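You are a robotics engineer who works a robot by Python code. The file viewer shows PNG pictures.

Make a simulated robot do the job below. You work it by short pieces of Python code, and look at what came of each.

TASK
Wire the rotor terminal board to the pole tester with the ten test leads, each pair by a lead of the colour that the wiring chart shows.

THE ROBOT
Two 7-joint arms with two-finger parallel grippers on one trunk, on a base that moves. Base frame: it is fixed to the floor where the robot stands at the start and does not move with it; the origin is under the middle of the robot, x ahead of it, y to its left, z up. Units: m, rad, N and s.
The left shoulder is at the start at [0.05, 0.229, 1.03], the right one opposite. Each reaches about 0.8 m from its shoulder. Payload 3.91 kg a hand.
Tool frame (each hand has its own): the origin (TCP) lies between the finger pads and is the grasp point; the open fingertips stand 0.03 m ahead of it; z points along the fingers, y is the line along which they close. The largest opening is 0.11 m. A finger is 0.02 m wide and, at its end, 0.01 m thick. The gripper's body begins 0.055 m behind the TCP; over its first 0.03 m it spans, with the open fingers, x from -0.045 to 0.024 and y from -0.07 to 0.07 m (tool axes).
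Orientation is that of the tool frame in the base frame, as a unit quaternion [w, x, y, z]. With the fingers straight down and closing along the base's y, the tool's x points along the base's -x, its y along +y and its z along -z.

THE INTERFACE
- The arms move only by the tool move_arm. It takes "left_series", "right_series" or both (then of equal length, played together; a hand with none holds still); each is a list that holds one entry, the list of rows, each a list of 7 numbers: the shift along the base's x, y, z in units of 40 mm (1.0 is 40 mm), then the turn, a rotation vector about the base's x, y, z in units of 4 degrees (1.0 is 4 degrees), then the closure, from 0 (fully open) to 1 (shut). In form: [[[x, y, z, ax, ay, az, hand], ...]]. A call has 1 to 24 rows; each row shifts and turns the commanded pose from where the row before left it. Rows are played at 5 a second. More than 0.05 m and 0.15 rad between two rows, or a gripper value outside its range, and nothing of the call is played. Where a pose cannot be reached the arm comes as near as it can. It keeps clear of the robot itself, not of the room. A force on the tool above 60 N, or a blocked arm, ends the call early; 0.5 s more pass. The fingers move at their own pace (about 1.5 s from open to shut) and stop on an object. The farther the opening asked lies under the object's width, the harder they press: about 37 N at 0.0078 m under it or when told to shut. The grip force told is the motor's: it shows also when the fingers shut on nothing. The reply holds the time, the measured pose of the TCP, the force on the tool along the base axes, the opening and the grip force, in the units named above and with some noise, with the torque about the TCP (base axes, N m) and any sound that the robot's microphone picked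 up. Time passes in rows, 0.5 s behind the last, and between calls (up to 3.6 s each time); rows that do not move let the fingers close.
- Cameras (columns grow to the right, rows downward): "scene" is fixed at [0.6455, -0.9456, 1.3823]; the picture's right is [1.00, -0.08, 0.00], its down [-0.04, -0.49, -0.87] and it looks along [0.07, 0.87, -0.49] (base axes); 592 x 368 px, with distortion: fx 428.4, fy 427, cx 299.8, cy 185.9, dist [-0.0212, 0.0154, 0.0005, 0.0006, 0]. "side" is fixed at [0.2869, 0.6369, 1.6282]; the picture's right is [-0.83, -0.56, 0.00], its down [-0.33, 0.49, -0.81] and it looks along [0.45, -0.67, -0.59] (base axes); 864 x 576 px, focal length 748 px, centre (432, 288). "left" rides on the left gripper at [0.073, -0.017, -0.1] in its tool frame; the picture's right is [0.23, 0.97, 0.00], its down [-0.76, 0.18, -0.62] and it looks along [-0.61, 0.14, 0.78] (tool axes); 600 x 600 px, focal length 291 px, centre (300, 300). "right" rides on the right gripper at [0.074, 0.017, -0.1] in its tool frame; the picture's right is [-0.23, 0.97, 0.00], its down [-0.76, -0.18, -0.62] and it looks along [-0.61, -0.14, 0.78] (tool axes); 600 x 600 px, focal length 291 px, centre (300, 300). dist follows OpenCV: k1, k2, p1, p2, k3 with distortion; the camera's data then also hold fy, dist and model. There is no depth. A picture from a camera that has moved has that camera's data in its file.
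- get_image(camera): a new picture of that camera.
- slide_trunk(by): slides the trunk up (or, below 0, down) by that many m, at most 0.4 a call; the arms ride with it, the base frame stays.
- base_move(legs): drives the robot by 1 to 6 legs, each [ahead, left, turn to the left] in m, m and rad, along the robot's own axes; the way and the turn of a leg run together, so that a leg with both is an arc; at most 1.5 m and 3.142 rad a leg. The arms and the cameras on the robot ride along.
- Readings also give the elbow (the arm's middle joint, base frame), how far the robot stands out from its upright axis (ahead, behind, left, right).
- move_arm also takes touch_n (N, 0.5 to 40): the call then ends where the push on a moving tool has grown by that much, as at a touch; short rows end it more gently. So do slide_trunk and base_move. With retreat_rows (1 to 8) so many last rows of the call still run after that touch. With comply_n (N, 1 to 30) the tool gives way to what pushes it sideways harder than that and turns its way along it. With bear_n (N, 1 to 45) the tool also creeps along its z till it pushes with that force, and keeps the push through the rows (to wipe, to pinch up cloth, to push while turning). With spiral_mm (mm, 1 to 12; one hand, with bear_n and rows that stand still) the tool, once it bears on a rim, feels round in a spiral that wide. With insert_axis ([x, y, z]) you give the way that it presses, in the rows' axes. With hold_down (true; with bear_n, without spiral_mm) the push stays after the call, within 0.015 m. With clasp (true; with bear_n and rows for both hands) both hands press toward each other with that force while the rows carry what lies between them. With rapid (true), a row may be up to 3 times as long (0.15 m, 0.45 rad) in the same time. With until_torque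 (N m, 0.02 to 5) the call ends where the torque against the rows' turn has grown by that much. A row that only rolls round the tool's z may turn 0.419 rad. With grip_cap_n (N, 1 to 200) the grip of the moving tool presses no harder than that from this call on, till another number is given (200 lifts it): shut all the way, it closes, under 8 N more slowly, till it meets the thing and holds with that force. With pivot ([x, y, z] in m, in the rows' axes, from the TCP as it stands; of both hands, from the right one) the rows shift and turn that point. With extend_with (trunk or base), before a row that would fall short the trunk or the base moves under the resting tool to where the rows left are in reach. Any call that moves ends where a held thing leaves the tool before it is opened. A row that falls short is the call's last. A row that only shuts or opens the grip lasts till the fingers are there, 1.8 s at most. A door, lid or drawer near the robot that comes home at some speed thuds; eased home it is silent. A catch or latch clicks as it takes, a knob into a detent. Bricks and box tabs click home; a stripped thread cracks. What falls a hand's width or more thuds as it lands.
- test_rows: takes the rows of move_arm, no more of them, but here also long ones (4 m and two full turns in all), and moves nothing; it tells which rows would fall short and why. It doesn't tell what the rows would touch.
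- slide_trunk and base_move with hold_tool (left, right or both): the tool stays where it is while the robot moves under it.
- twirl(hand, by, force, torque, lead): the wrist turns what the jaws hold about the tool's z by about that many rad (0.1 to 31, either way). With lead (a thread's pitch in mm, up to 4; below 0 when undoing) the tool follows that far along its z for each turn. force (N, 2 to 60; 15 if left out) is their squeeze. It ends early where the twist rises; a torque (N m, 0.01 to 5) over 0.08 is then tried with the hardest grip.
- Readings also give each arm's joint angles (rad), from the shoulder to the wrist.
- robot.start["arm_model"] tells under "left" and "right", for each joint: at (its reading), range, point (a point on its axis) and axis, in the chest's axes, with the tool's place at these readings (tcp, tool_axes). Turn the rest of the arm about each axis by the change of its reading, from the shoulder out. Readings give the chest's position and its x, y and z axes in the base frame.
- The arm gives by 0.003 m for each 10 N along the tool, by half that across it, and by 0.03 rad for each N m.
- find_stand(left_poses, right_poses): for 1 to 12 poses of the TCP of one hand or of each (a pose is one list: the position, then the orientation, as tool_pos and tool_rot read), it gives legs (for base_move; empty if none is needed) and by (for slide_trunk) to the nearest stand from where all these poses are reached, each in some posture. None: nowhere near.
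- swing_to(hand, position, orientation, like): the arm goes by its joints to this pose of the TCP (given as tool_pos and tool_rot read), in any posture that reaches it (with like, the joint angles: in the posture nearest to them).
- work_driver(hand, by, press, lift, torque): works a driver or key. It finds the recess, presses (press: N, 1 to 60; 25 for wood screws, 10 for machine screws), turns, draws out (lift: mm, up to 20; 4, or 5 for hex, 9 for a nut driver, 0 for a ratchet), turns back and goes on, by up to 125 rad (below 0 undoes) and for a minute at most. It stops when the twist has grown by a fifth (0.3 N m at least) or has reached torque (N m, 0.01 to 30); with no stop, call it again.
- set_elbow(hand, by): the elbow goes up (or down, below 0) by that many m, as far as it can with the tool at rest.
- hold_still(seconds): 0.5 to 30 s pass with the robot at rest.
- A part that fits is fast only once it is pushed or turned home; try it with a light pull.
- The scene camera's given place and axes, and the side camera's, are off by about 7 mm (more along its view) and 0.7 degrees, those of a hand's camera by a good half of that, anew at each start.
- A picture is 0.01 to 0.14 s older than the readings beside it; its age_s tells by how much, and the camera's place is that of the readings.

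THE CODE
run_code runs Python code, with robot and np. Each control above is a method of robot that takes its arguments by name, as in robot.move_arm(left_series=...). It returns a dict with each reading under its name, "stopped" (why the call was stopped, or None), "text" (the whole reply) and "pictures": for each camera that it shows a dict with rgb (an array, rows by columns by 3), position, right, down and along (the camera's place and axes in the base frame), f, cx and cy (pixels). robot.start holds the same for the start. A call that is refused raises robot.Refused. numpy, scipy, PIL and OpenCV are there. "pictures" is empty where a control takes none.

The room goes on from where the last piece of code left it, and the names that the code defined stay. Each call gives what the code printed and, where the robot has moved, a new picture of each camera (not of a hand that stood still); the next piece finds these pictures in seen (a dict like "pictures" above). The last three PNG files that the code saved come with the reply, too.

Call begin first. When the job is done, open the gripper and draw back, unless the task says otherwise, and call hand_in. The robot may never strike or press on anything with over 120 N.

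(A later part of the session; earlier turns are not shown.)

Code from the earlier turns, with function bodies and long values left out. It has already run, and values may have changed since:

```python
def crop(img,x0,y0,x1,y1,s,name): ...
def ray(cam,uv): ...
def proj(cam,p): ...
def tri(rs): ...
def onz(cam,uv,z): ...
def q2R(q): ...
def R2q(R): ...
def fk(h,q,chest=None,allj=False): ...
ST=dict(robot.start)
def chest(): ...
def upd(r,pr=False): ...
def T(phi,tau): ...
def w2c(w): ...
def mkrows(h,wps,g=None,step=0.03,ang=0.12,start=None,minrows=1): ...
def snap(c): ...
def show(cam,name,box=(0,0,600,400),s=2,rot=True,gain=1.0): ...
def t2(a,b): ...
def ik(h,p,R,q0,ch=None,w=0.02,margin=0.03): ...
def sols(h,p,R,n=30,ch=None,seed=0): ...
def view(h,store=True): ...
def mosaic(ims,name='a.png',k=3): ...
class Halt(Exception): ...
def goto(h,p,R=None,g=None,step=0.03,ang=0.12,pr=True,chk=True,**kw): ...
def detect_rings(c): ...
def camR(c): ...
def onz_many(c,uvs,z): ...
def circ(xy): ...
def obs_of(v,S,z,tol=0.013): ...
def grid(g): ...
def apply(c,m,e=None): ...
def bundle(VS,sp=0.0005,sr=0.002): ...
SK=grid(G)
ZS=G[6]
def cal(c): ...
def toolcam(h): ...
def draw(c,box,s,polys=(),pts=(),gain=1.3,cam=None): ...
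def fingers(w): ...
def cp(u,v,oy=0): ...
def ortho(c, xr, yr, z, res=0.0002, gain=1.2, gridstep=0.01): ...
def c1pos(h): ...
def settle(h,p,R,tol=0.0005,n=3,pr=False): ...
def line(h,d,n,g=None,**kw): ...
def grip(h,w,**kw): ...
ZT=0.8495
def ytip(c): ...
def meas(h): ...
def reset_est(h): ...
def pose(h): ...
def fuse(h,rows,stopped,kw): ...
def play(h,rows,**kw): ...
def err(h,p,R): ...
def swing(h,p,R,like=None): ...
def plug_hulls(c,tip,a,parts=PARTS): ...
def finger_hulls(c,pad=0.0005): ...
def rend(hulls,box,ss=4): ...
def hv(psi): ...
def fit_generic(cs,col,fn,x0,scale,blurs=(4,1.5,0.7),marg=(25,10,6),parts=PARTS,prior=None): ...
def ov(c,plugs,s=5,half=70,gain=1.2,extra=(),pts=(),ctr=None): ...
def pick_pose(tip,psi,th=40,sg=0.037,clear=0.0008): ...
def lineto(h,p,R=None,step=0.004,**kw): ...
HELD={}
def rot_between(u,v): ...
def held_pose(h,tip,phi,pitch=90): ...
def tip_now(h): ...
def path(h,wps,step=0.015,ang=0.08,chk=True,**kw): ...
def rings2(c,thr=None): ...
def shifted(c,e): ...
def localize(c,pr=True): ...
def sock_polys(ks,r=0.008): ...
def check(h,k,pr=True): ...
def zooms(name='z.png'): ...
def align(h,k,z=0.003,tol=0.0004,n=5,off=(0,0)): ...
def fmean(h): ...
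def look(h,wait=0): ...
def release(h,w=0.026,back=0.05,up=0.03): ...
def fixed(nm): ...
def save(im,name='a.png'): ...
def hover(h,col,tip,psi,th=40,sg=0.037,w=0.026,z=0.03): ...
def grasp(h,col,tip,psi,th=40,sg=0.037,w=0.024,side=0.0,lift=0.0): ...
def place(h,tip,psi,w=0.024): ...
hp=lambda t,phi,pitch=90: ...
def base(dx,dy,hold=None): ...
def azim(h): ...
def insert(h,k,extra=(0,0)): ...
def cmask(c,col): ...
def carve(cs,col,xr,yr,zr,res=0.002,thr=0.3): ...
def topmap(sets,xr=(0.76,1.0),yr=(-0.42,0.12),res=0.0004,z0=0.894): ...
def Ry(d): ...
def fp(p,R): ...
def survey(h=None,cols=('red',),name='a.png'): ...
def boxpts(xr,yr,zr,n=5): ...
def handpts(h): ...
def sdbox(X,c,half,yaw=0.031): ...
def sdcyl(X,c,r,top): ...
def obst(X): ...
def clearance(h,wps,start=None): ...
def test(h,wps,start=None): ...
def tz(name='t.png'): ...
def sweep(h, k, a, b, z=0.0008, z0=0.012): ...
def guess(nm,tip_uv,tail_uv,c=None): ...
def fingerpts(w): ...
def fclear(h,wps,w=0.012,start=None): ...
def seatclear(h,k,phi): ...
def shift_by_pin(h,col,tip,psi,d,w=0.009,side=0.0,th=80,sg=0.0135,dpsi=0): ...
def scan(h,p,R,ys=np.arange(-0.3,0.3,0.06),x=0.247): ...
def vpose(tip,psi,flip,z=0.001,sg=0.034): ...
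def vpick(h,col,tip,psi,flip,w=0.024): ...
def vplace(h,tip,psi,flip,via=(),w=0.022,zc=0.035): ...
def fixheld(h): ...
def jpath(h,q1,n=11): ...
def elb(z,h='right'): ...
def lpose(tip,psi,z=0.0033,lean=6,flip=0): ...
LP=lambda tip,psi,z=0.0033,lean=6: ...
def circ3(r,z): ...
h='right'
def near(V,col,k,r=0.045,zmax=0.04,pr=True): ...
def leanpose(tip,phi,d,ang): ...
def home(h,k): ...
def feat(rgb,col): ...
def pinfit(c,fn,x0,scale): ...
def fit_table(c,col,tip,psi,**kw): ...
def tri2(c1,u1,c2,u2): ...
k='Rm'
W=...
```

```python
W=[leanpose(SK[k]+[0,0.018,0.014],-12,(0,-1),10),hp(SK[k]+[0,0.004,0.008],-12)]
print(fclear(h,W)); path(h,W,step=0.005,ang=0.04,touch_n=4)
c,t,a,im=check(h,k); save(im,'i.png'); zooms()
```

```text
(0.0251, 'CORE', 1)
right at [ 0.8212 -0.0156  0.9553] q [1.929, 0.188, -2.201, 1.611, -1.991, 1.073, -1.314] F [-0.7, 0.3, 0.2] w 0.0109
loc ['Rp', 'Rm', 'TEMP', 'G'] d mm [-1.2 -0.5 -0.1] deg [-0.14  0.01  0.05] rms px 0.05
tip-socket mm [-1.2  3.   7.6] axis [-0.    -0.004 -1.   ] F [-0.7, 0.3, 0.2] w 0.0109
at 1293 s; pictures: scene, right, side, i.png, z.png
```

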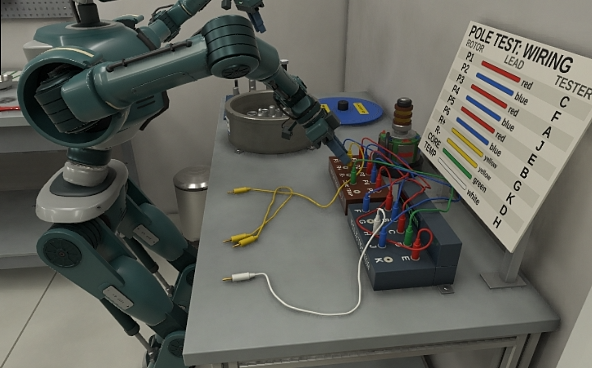

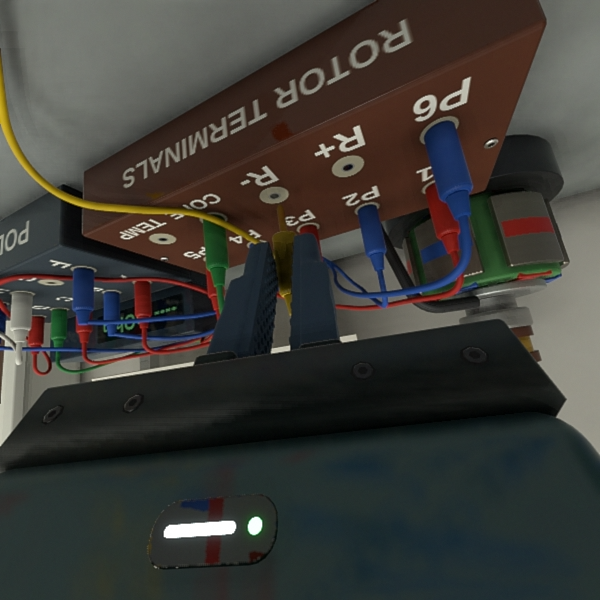

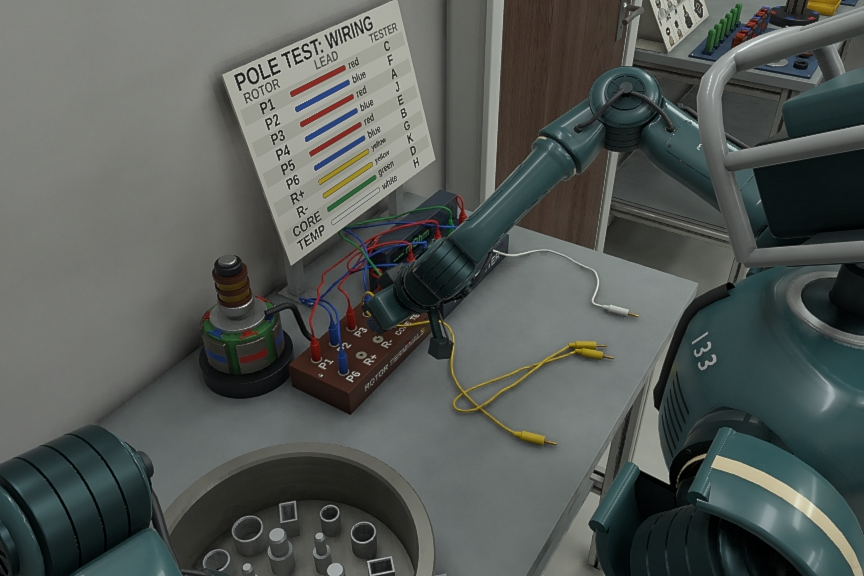

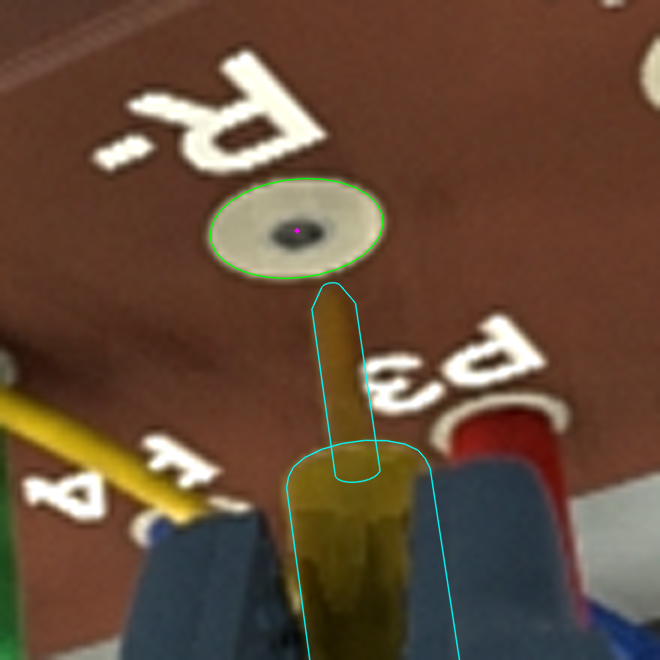

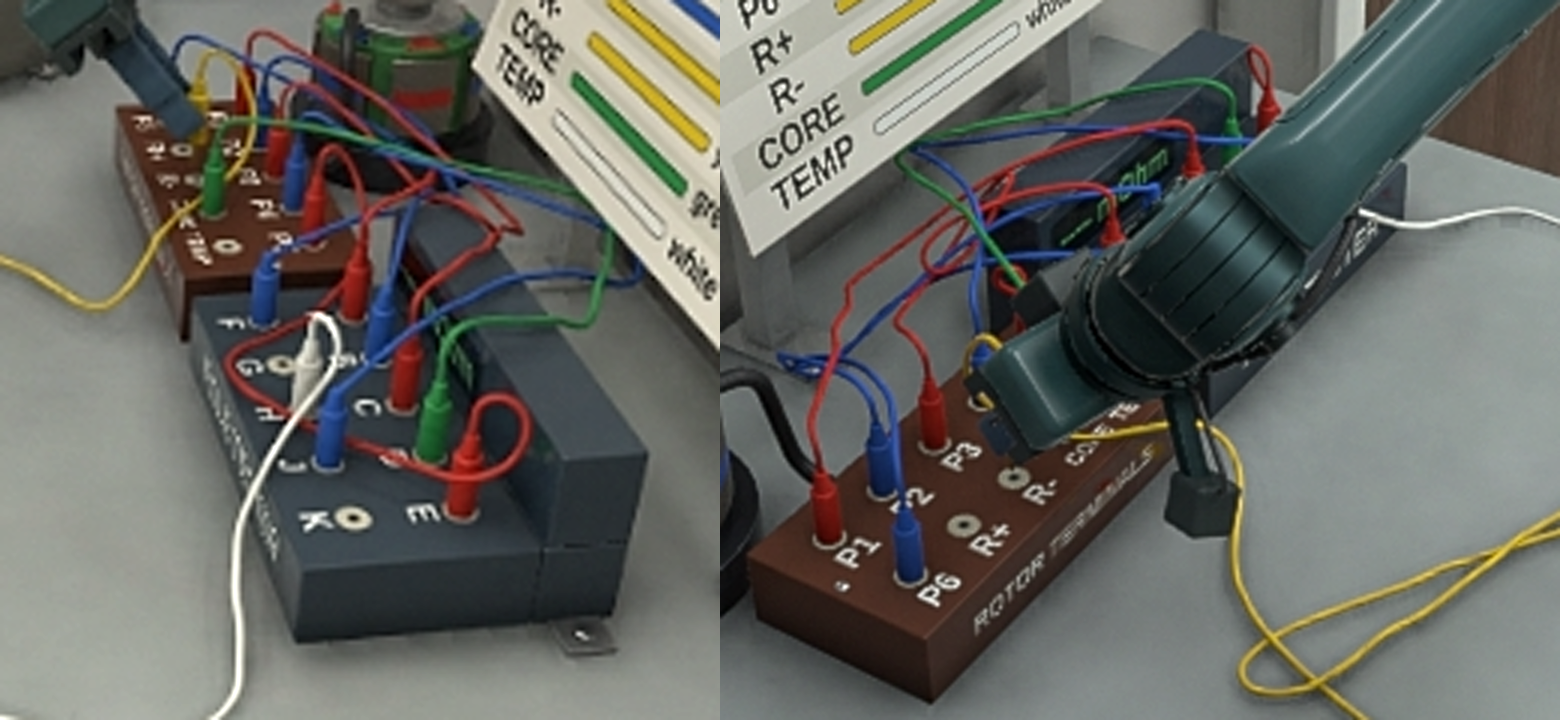

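```python
HELD[h]['tip']=HELD[h]['tip']-0.0006*HELD[h]['a']
insert(h,k)
```

```text
tip-target [-2.2  3.7  5.2]
  tip-target [ 0.4  1.1 -0.1]
  tip-target [-0.6  0.2 -0.2]
  tip-target [ 0.4 -0.1  0.1]
  entry [ 0.6 -0.  -4.1] [-1.6, 0.8, 0.6]
   >> heard: snap
  end [  0.8  -0.  -17.7] along/lat 0.8 0.1 F [-4.5 -0.7 16.7] snap True steps 11
at 1304 s; pictures: scene, right, side, i.png
```

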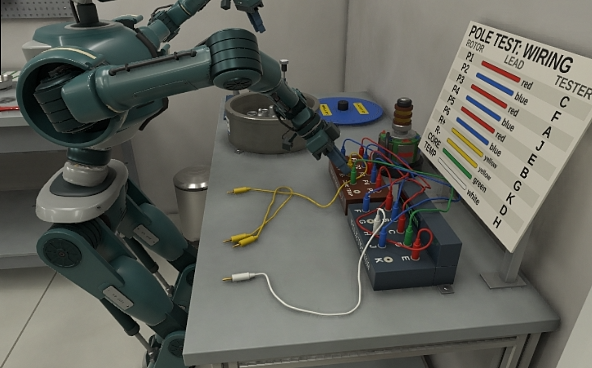

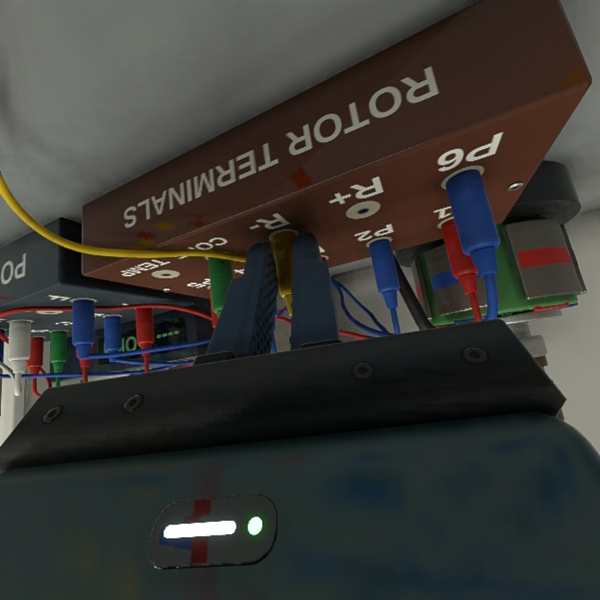

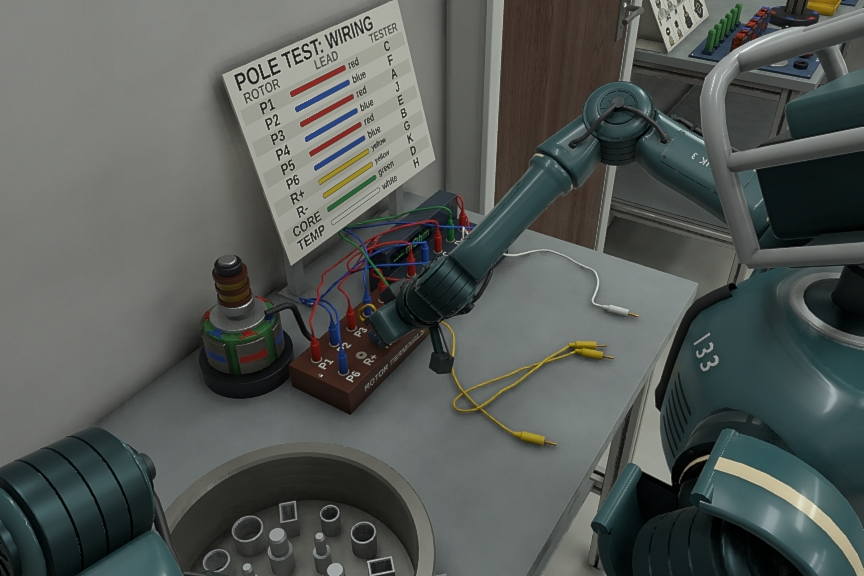

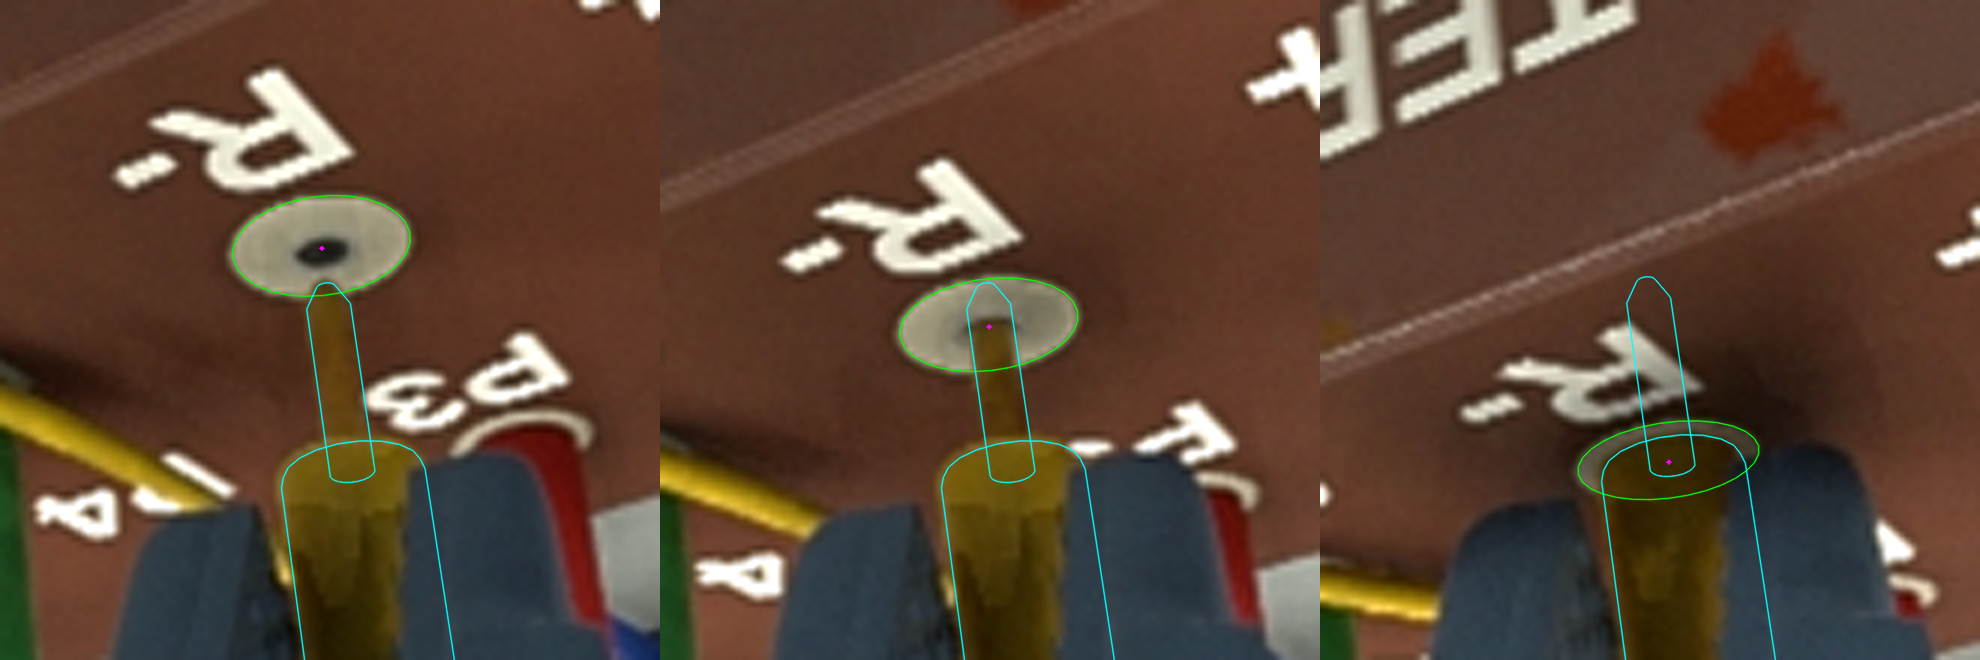

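```python
release(h,w=0.022,up=0.05)
path(h,[(np.array([0.72,-0.04,1.05]),T(-5,5))],step=0.025)
base(0,-0.12)
path(h,[(np.array([0.66,-0.11,0.985]),T(0,-20))],step=0.025); grip(h,0.1)
c=look(h,0.5); save(ortho(c,(0.52,0.74),(-0.27,0.02),ZT+0.003,0.00022,1.3,0.02),'a.png'); tz()
```

```text
unloaded [-2.3, 1.1, -0.6]
right at [ 0.7202 -0.0395  1.0502] q [2.026, 0.436, -1.887, 1.658, -1.251, 1.407, -1.909] F [-0.2, 0.0, -0.1] w 0.0214
base [0.2482, -0.0741, 0.0] chest [0.2476, -0.0745, 1.1517] R [ 0.7209 -0.1576  1.0517] L [0.6252 0.4749 1.1691] None
right at [ 0.6593 -0.1099  0.9846] q [1.805, 0.295, -1.848, 1.527, -1.014, 1.515, -2.0] F [0.5, 1.0, 0.2] w 0.0214
at 1317 s; pictures: scene, right, left, side, a.png, t.png
```

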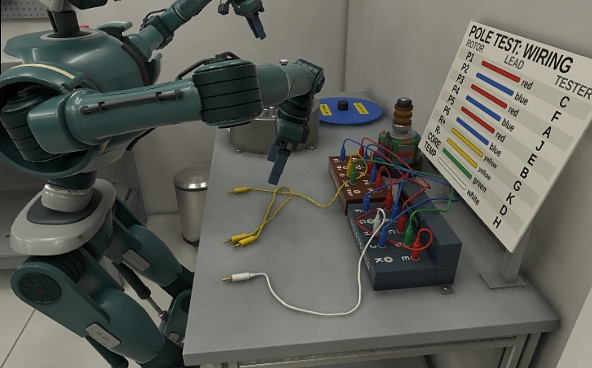

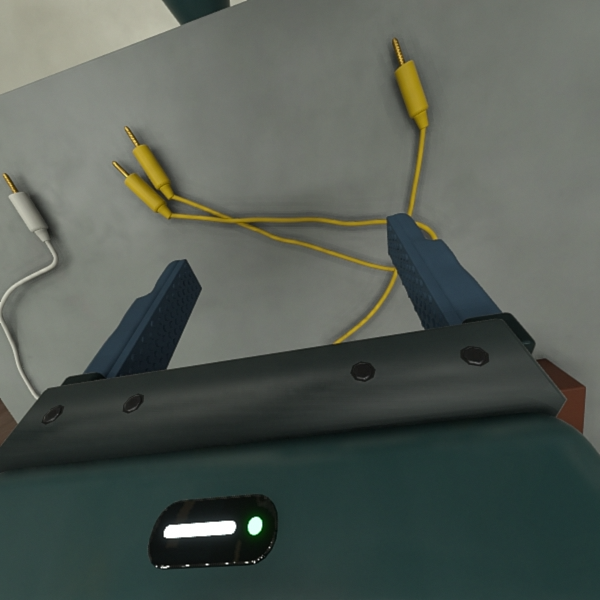

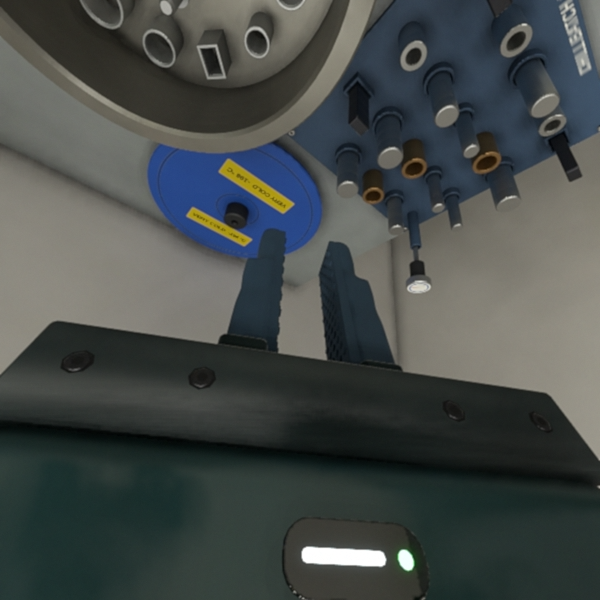

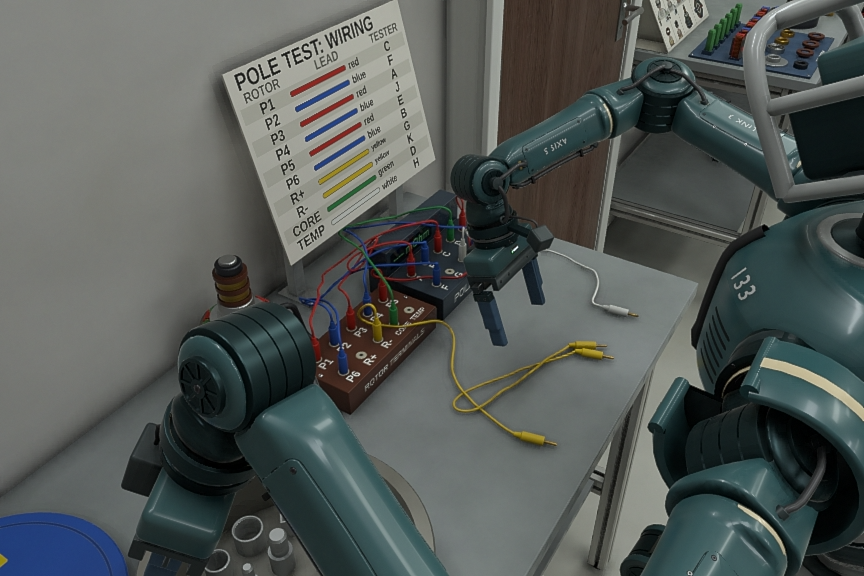

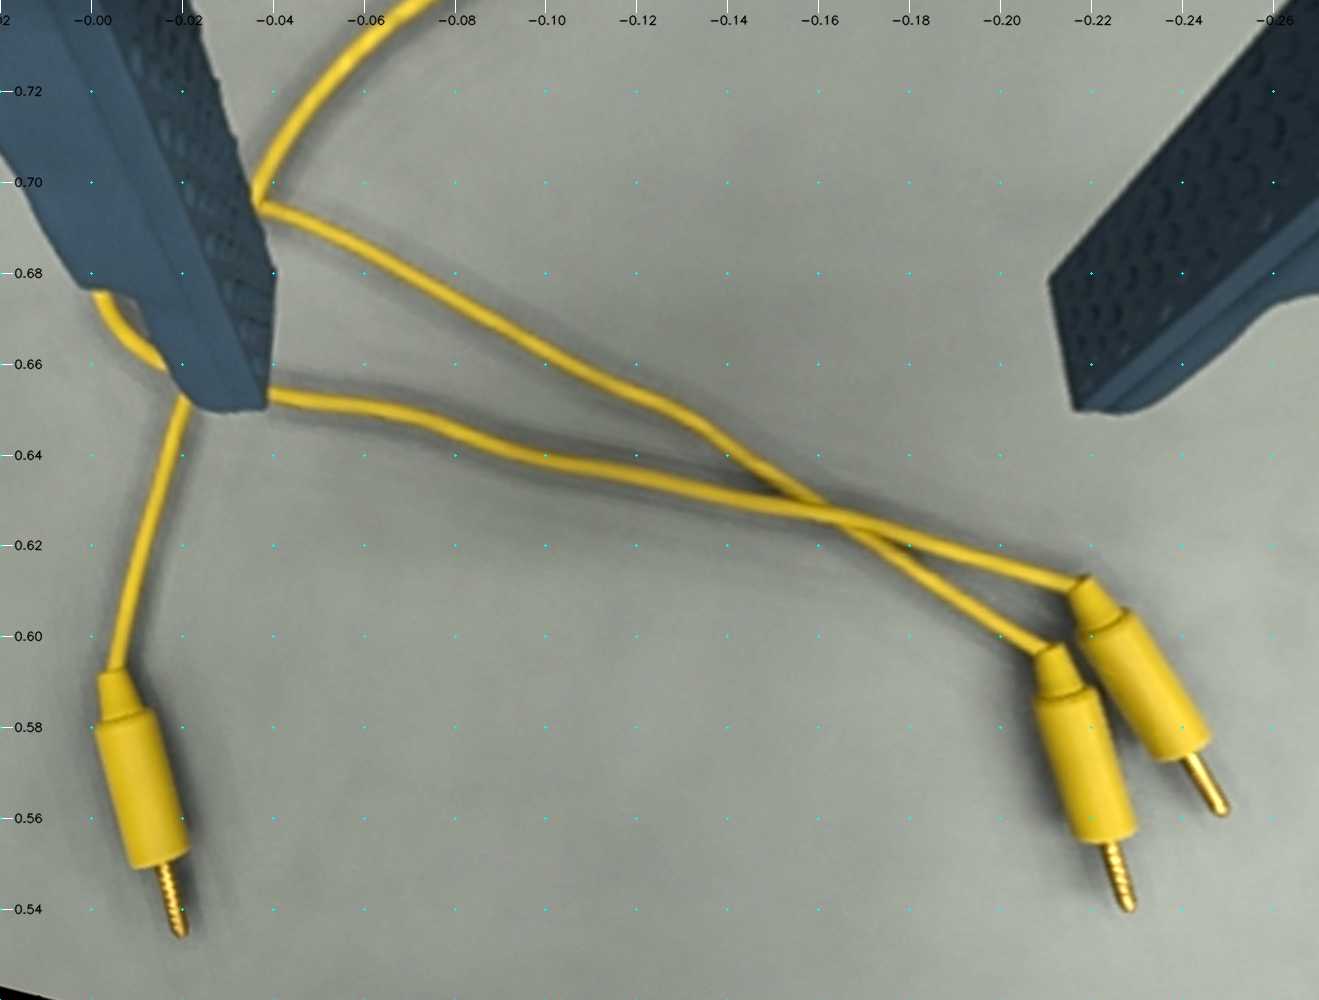

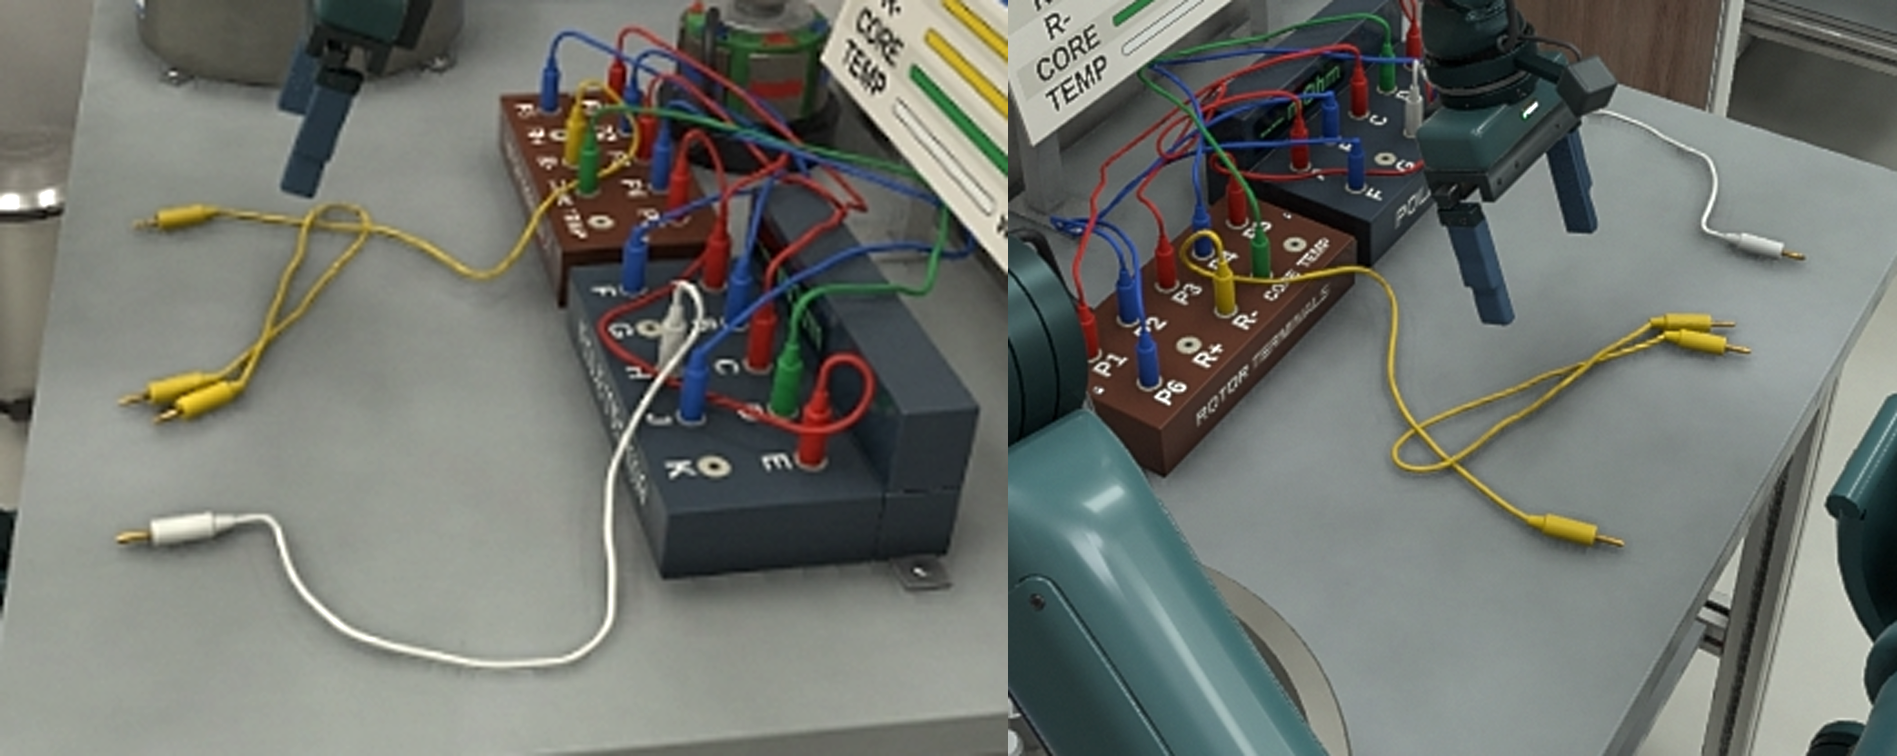

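```python
c=look(h); f=fit_table(c,'yellow',(0.561,-0.250),212,blurs=(1.5,0.7),marg=(6,4)); print(f)
Y2f=shift_by_pin(h,'yellow',f[0],f[1],(0.016,-0.032),dpsi=-5); print(Y2f)
line(h,[0,0,0.03],4); tz()
```

```text
(array([ 0.5623, -0.247 ,  0.8558]), np.float64(213.16351801691), 0.1183679848909378)
right at [ 0.57   -0.2425  0.9062] q [1.812, 0.74, -2.042, 2.189, -1.473, 1.337, -2.342] F [0.4, -0.9, 0.0] w 0.0997
[ 0.5619 -0.2462  0.8558] 212.45617036087862 0.035462889820337296
w 0.0025
(array([ 0.5779, -0.2782]), np.float64(207.45617036087862))
at 1331 s; pictures: scene, right, side, i.png, t.png
```

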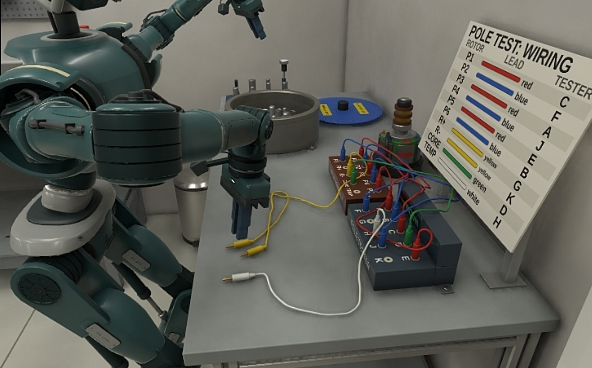

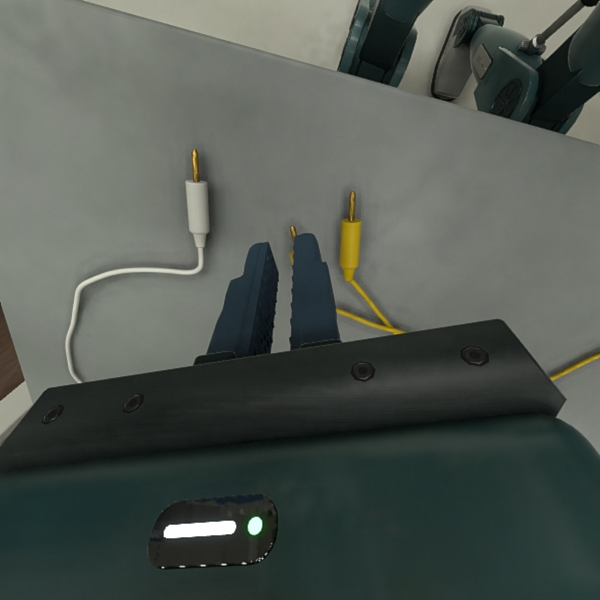

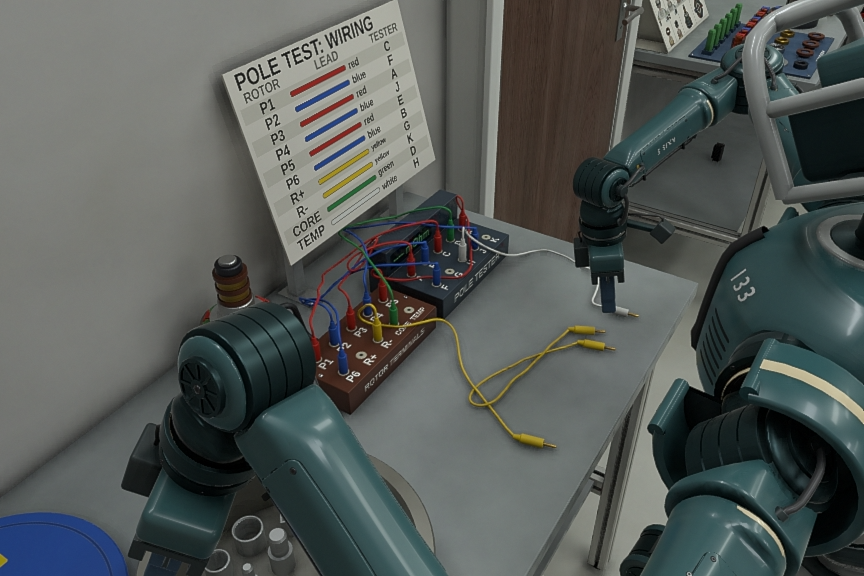

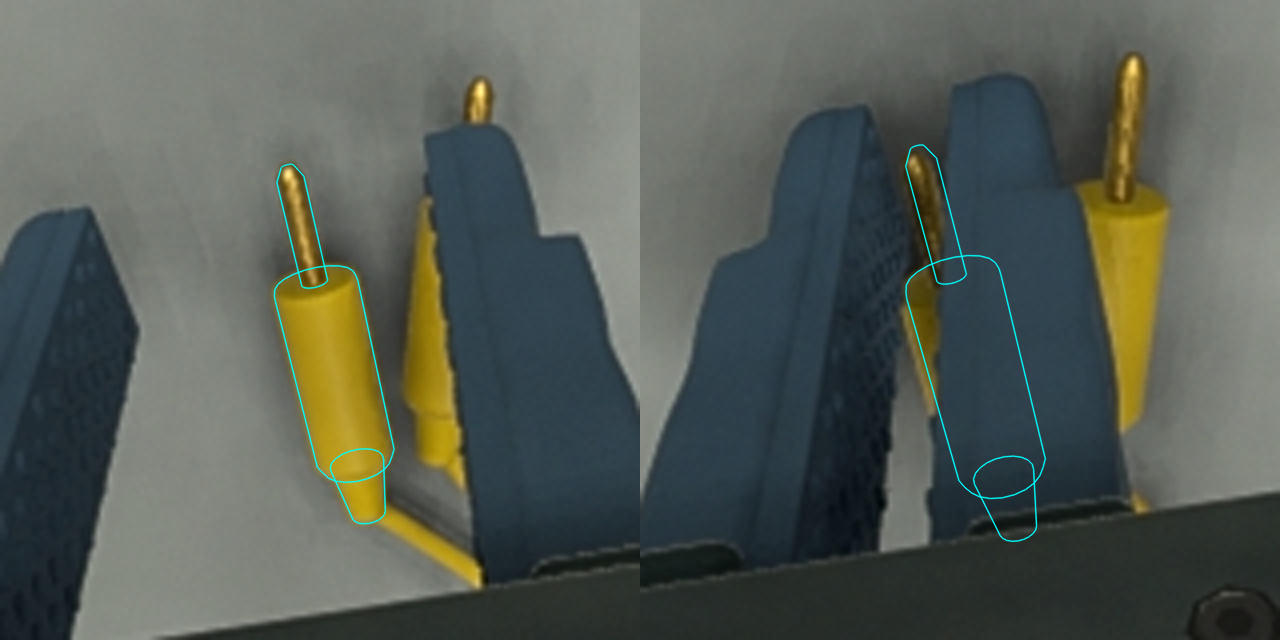

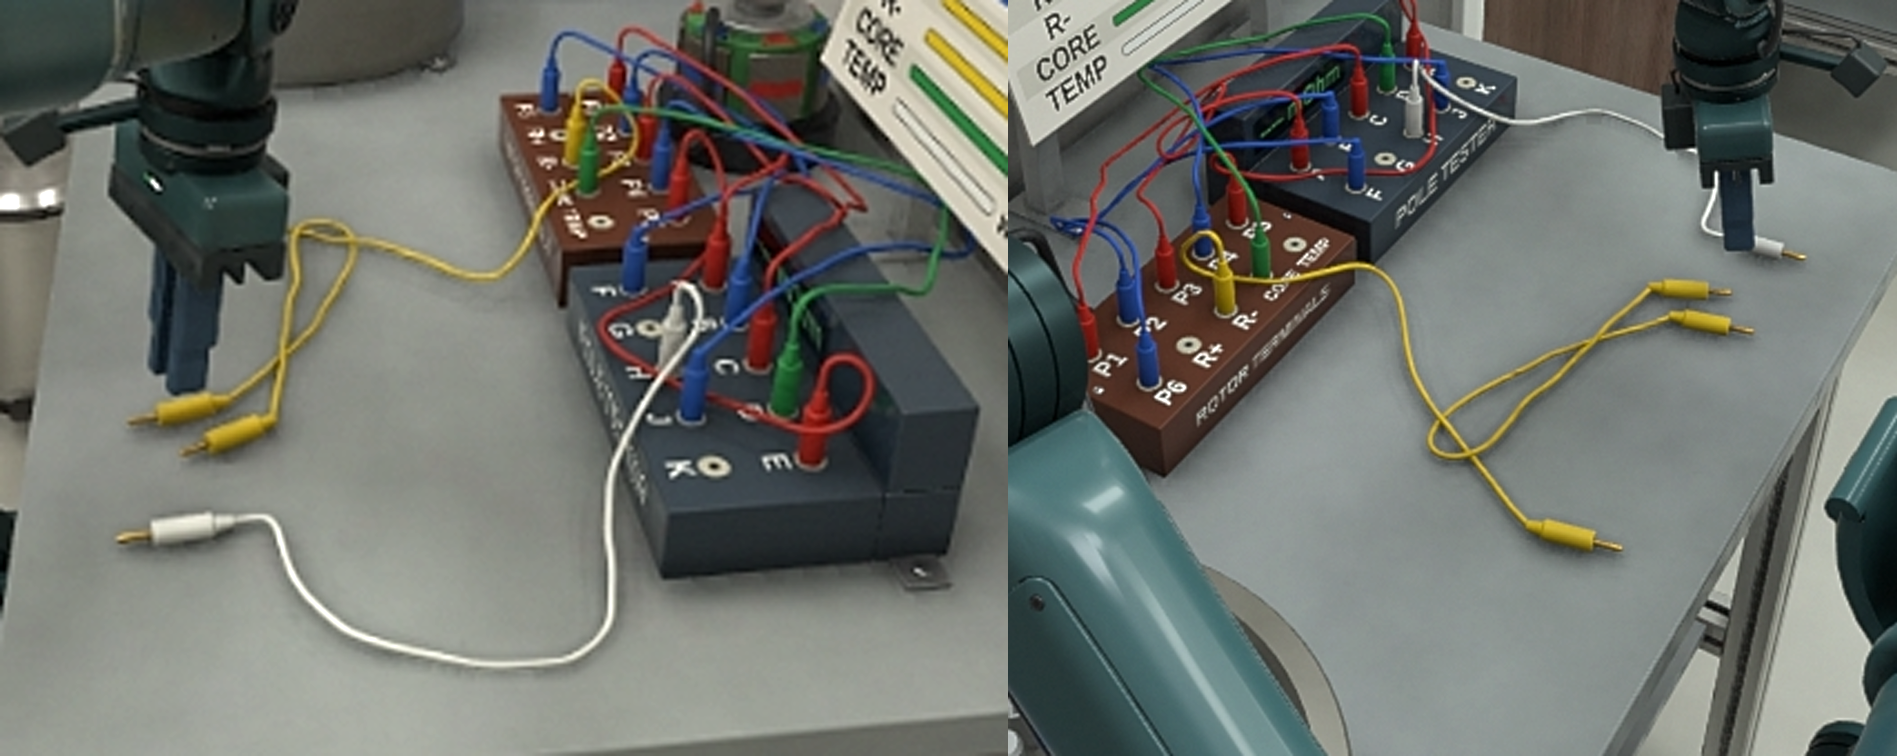

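```python
tip,psi=Y2f; p,R=pick_pose(tip,psi); print(test(h,[(p+[0,0,0.06],R),(p,R)]))
path(h,[(p+[0,0,0.06],R)],step=0.02,ang=0.1); print(ST[h+'_elbow'])
tip,psi,im=hover(h,'yellow',tip,psi); save(im,'i.png'); print(ST[h+'_joint angles'],test(h,[pick_pose(tip,psi)]))
```

```text
every row is in reach
right at [ 0.6252 -0.2535  0.9372] q [1.705, 0.393, -2.072, 1.461, -0.962, 1.918, -2.642] F [-0.1, 0.3, -0.3] w 0.0113
[0.5899, -0.4065, 1.1837]
plug [ 0.5784 -0.277   0.8558] 207.9 q 0.053
[1.646, 0.38, -2.084, 1.431, -1.012, 1.876, -2.656] every row is in reach
at 1334 s; pictures: scene, right, side, i.png
```

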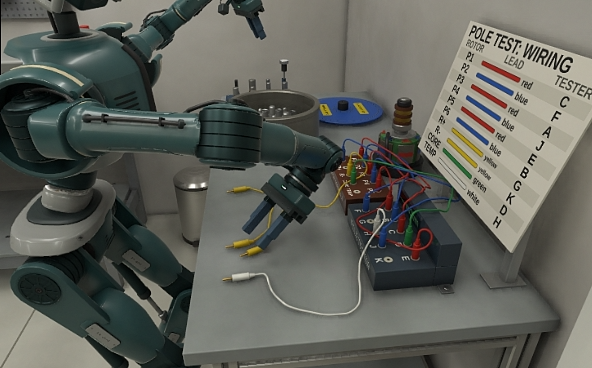

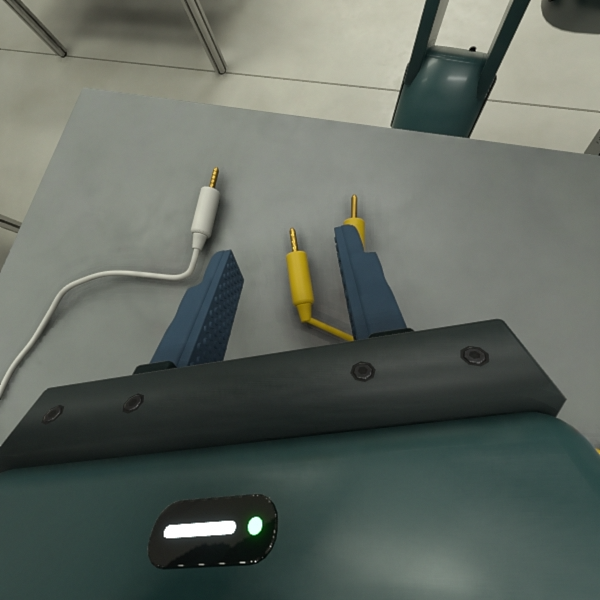

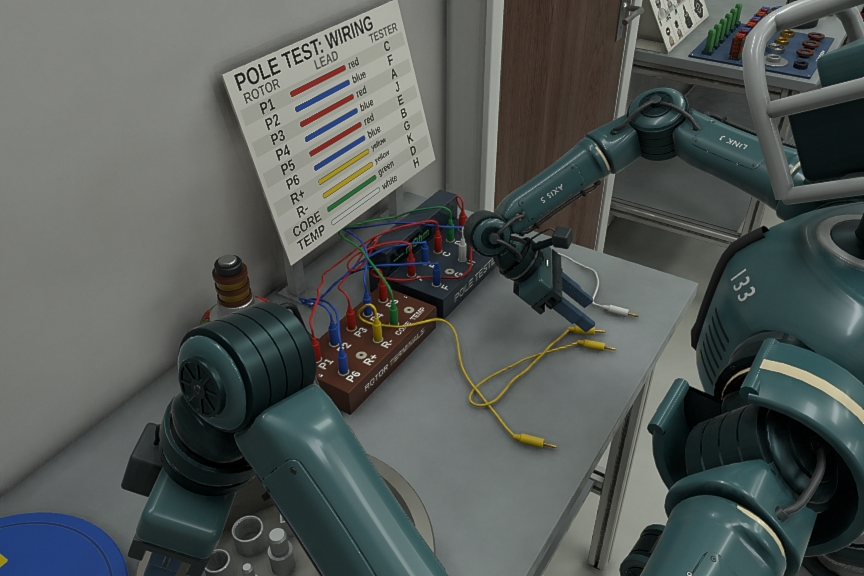

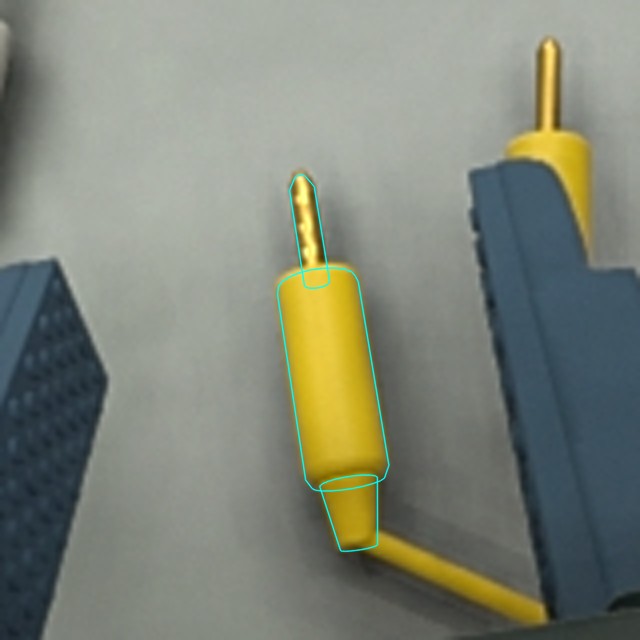

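```python
im=grasp(h,'yellow',tip,psi,w=0.022,lift=0.05); fixheld(h); save(im,'i.png')
k='Rp'
for ph in (-10,0,10): print(ph,seatclear(h,k,ph))
path(h,[hp([0.585,-0.21,0.98],15,25),hp([0.61,-0.08,1.05],-5,55)],step=0.01)
base(0,0.11,hold='right')
W=[hp([0.68,0.05,1.02],-15,80),hp([0.77,0.07,0.99],-15,90),hp(SK[k]+[-0.01,0.01,0.07],-8)]
print(test(h,W+[hp(SK[k]+[0,0,-0.018],-5)]))
path(h,W,step=0.01); tz()
```

```text
held {'tip': array([0.0172, 0.0003, 0.0542]), 'a': array([0.6432, 0.0195, 0.7655]), 'col': 'yellow'} w 0.0115 q 0.007 c1 height 1.0 F [-0.1, 0.3, -0.1]
-10 ((0.0072, 'P6', 0), (0.0531, 'plugP6', 0))
0 ((0.0093, 'P6', 0), (0.0581, 'plugP6', 0))
10 ((0.0071, 'Rm', 0), (0.052, 'plugCORE', 0))
right at [ 0.6225 -0.0815  1.1057] q [2.215, 0.283, -1.806, 1.82, -1.065, 1.395, -1.623] F [0.3, 0.8, -0.9] w 0.0115
base [0.247, 0.0371, 0.001] chest [0.2468, 0.0364, 1.1555] R [ 0.6224 -0.0805  1.1067] L [0.6246 0.5873 1.1678] None
every row is in reach
right at [0.809  0.0315 1.0151] q [2.08, 0.072, -2.176, 1.576, -1.794, 1.052, -1.4] F [-0.4, -0.7, 0.1] w 0.0115
at 1358 s; pictures: scene, right, left, side, i.png, t.png
```

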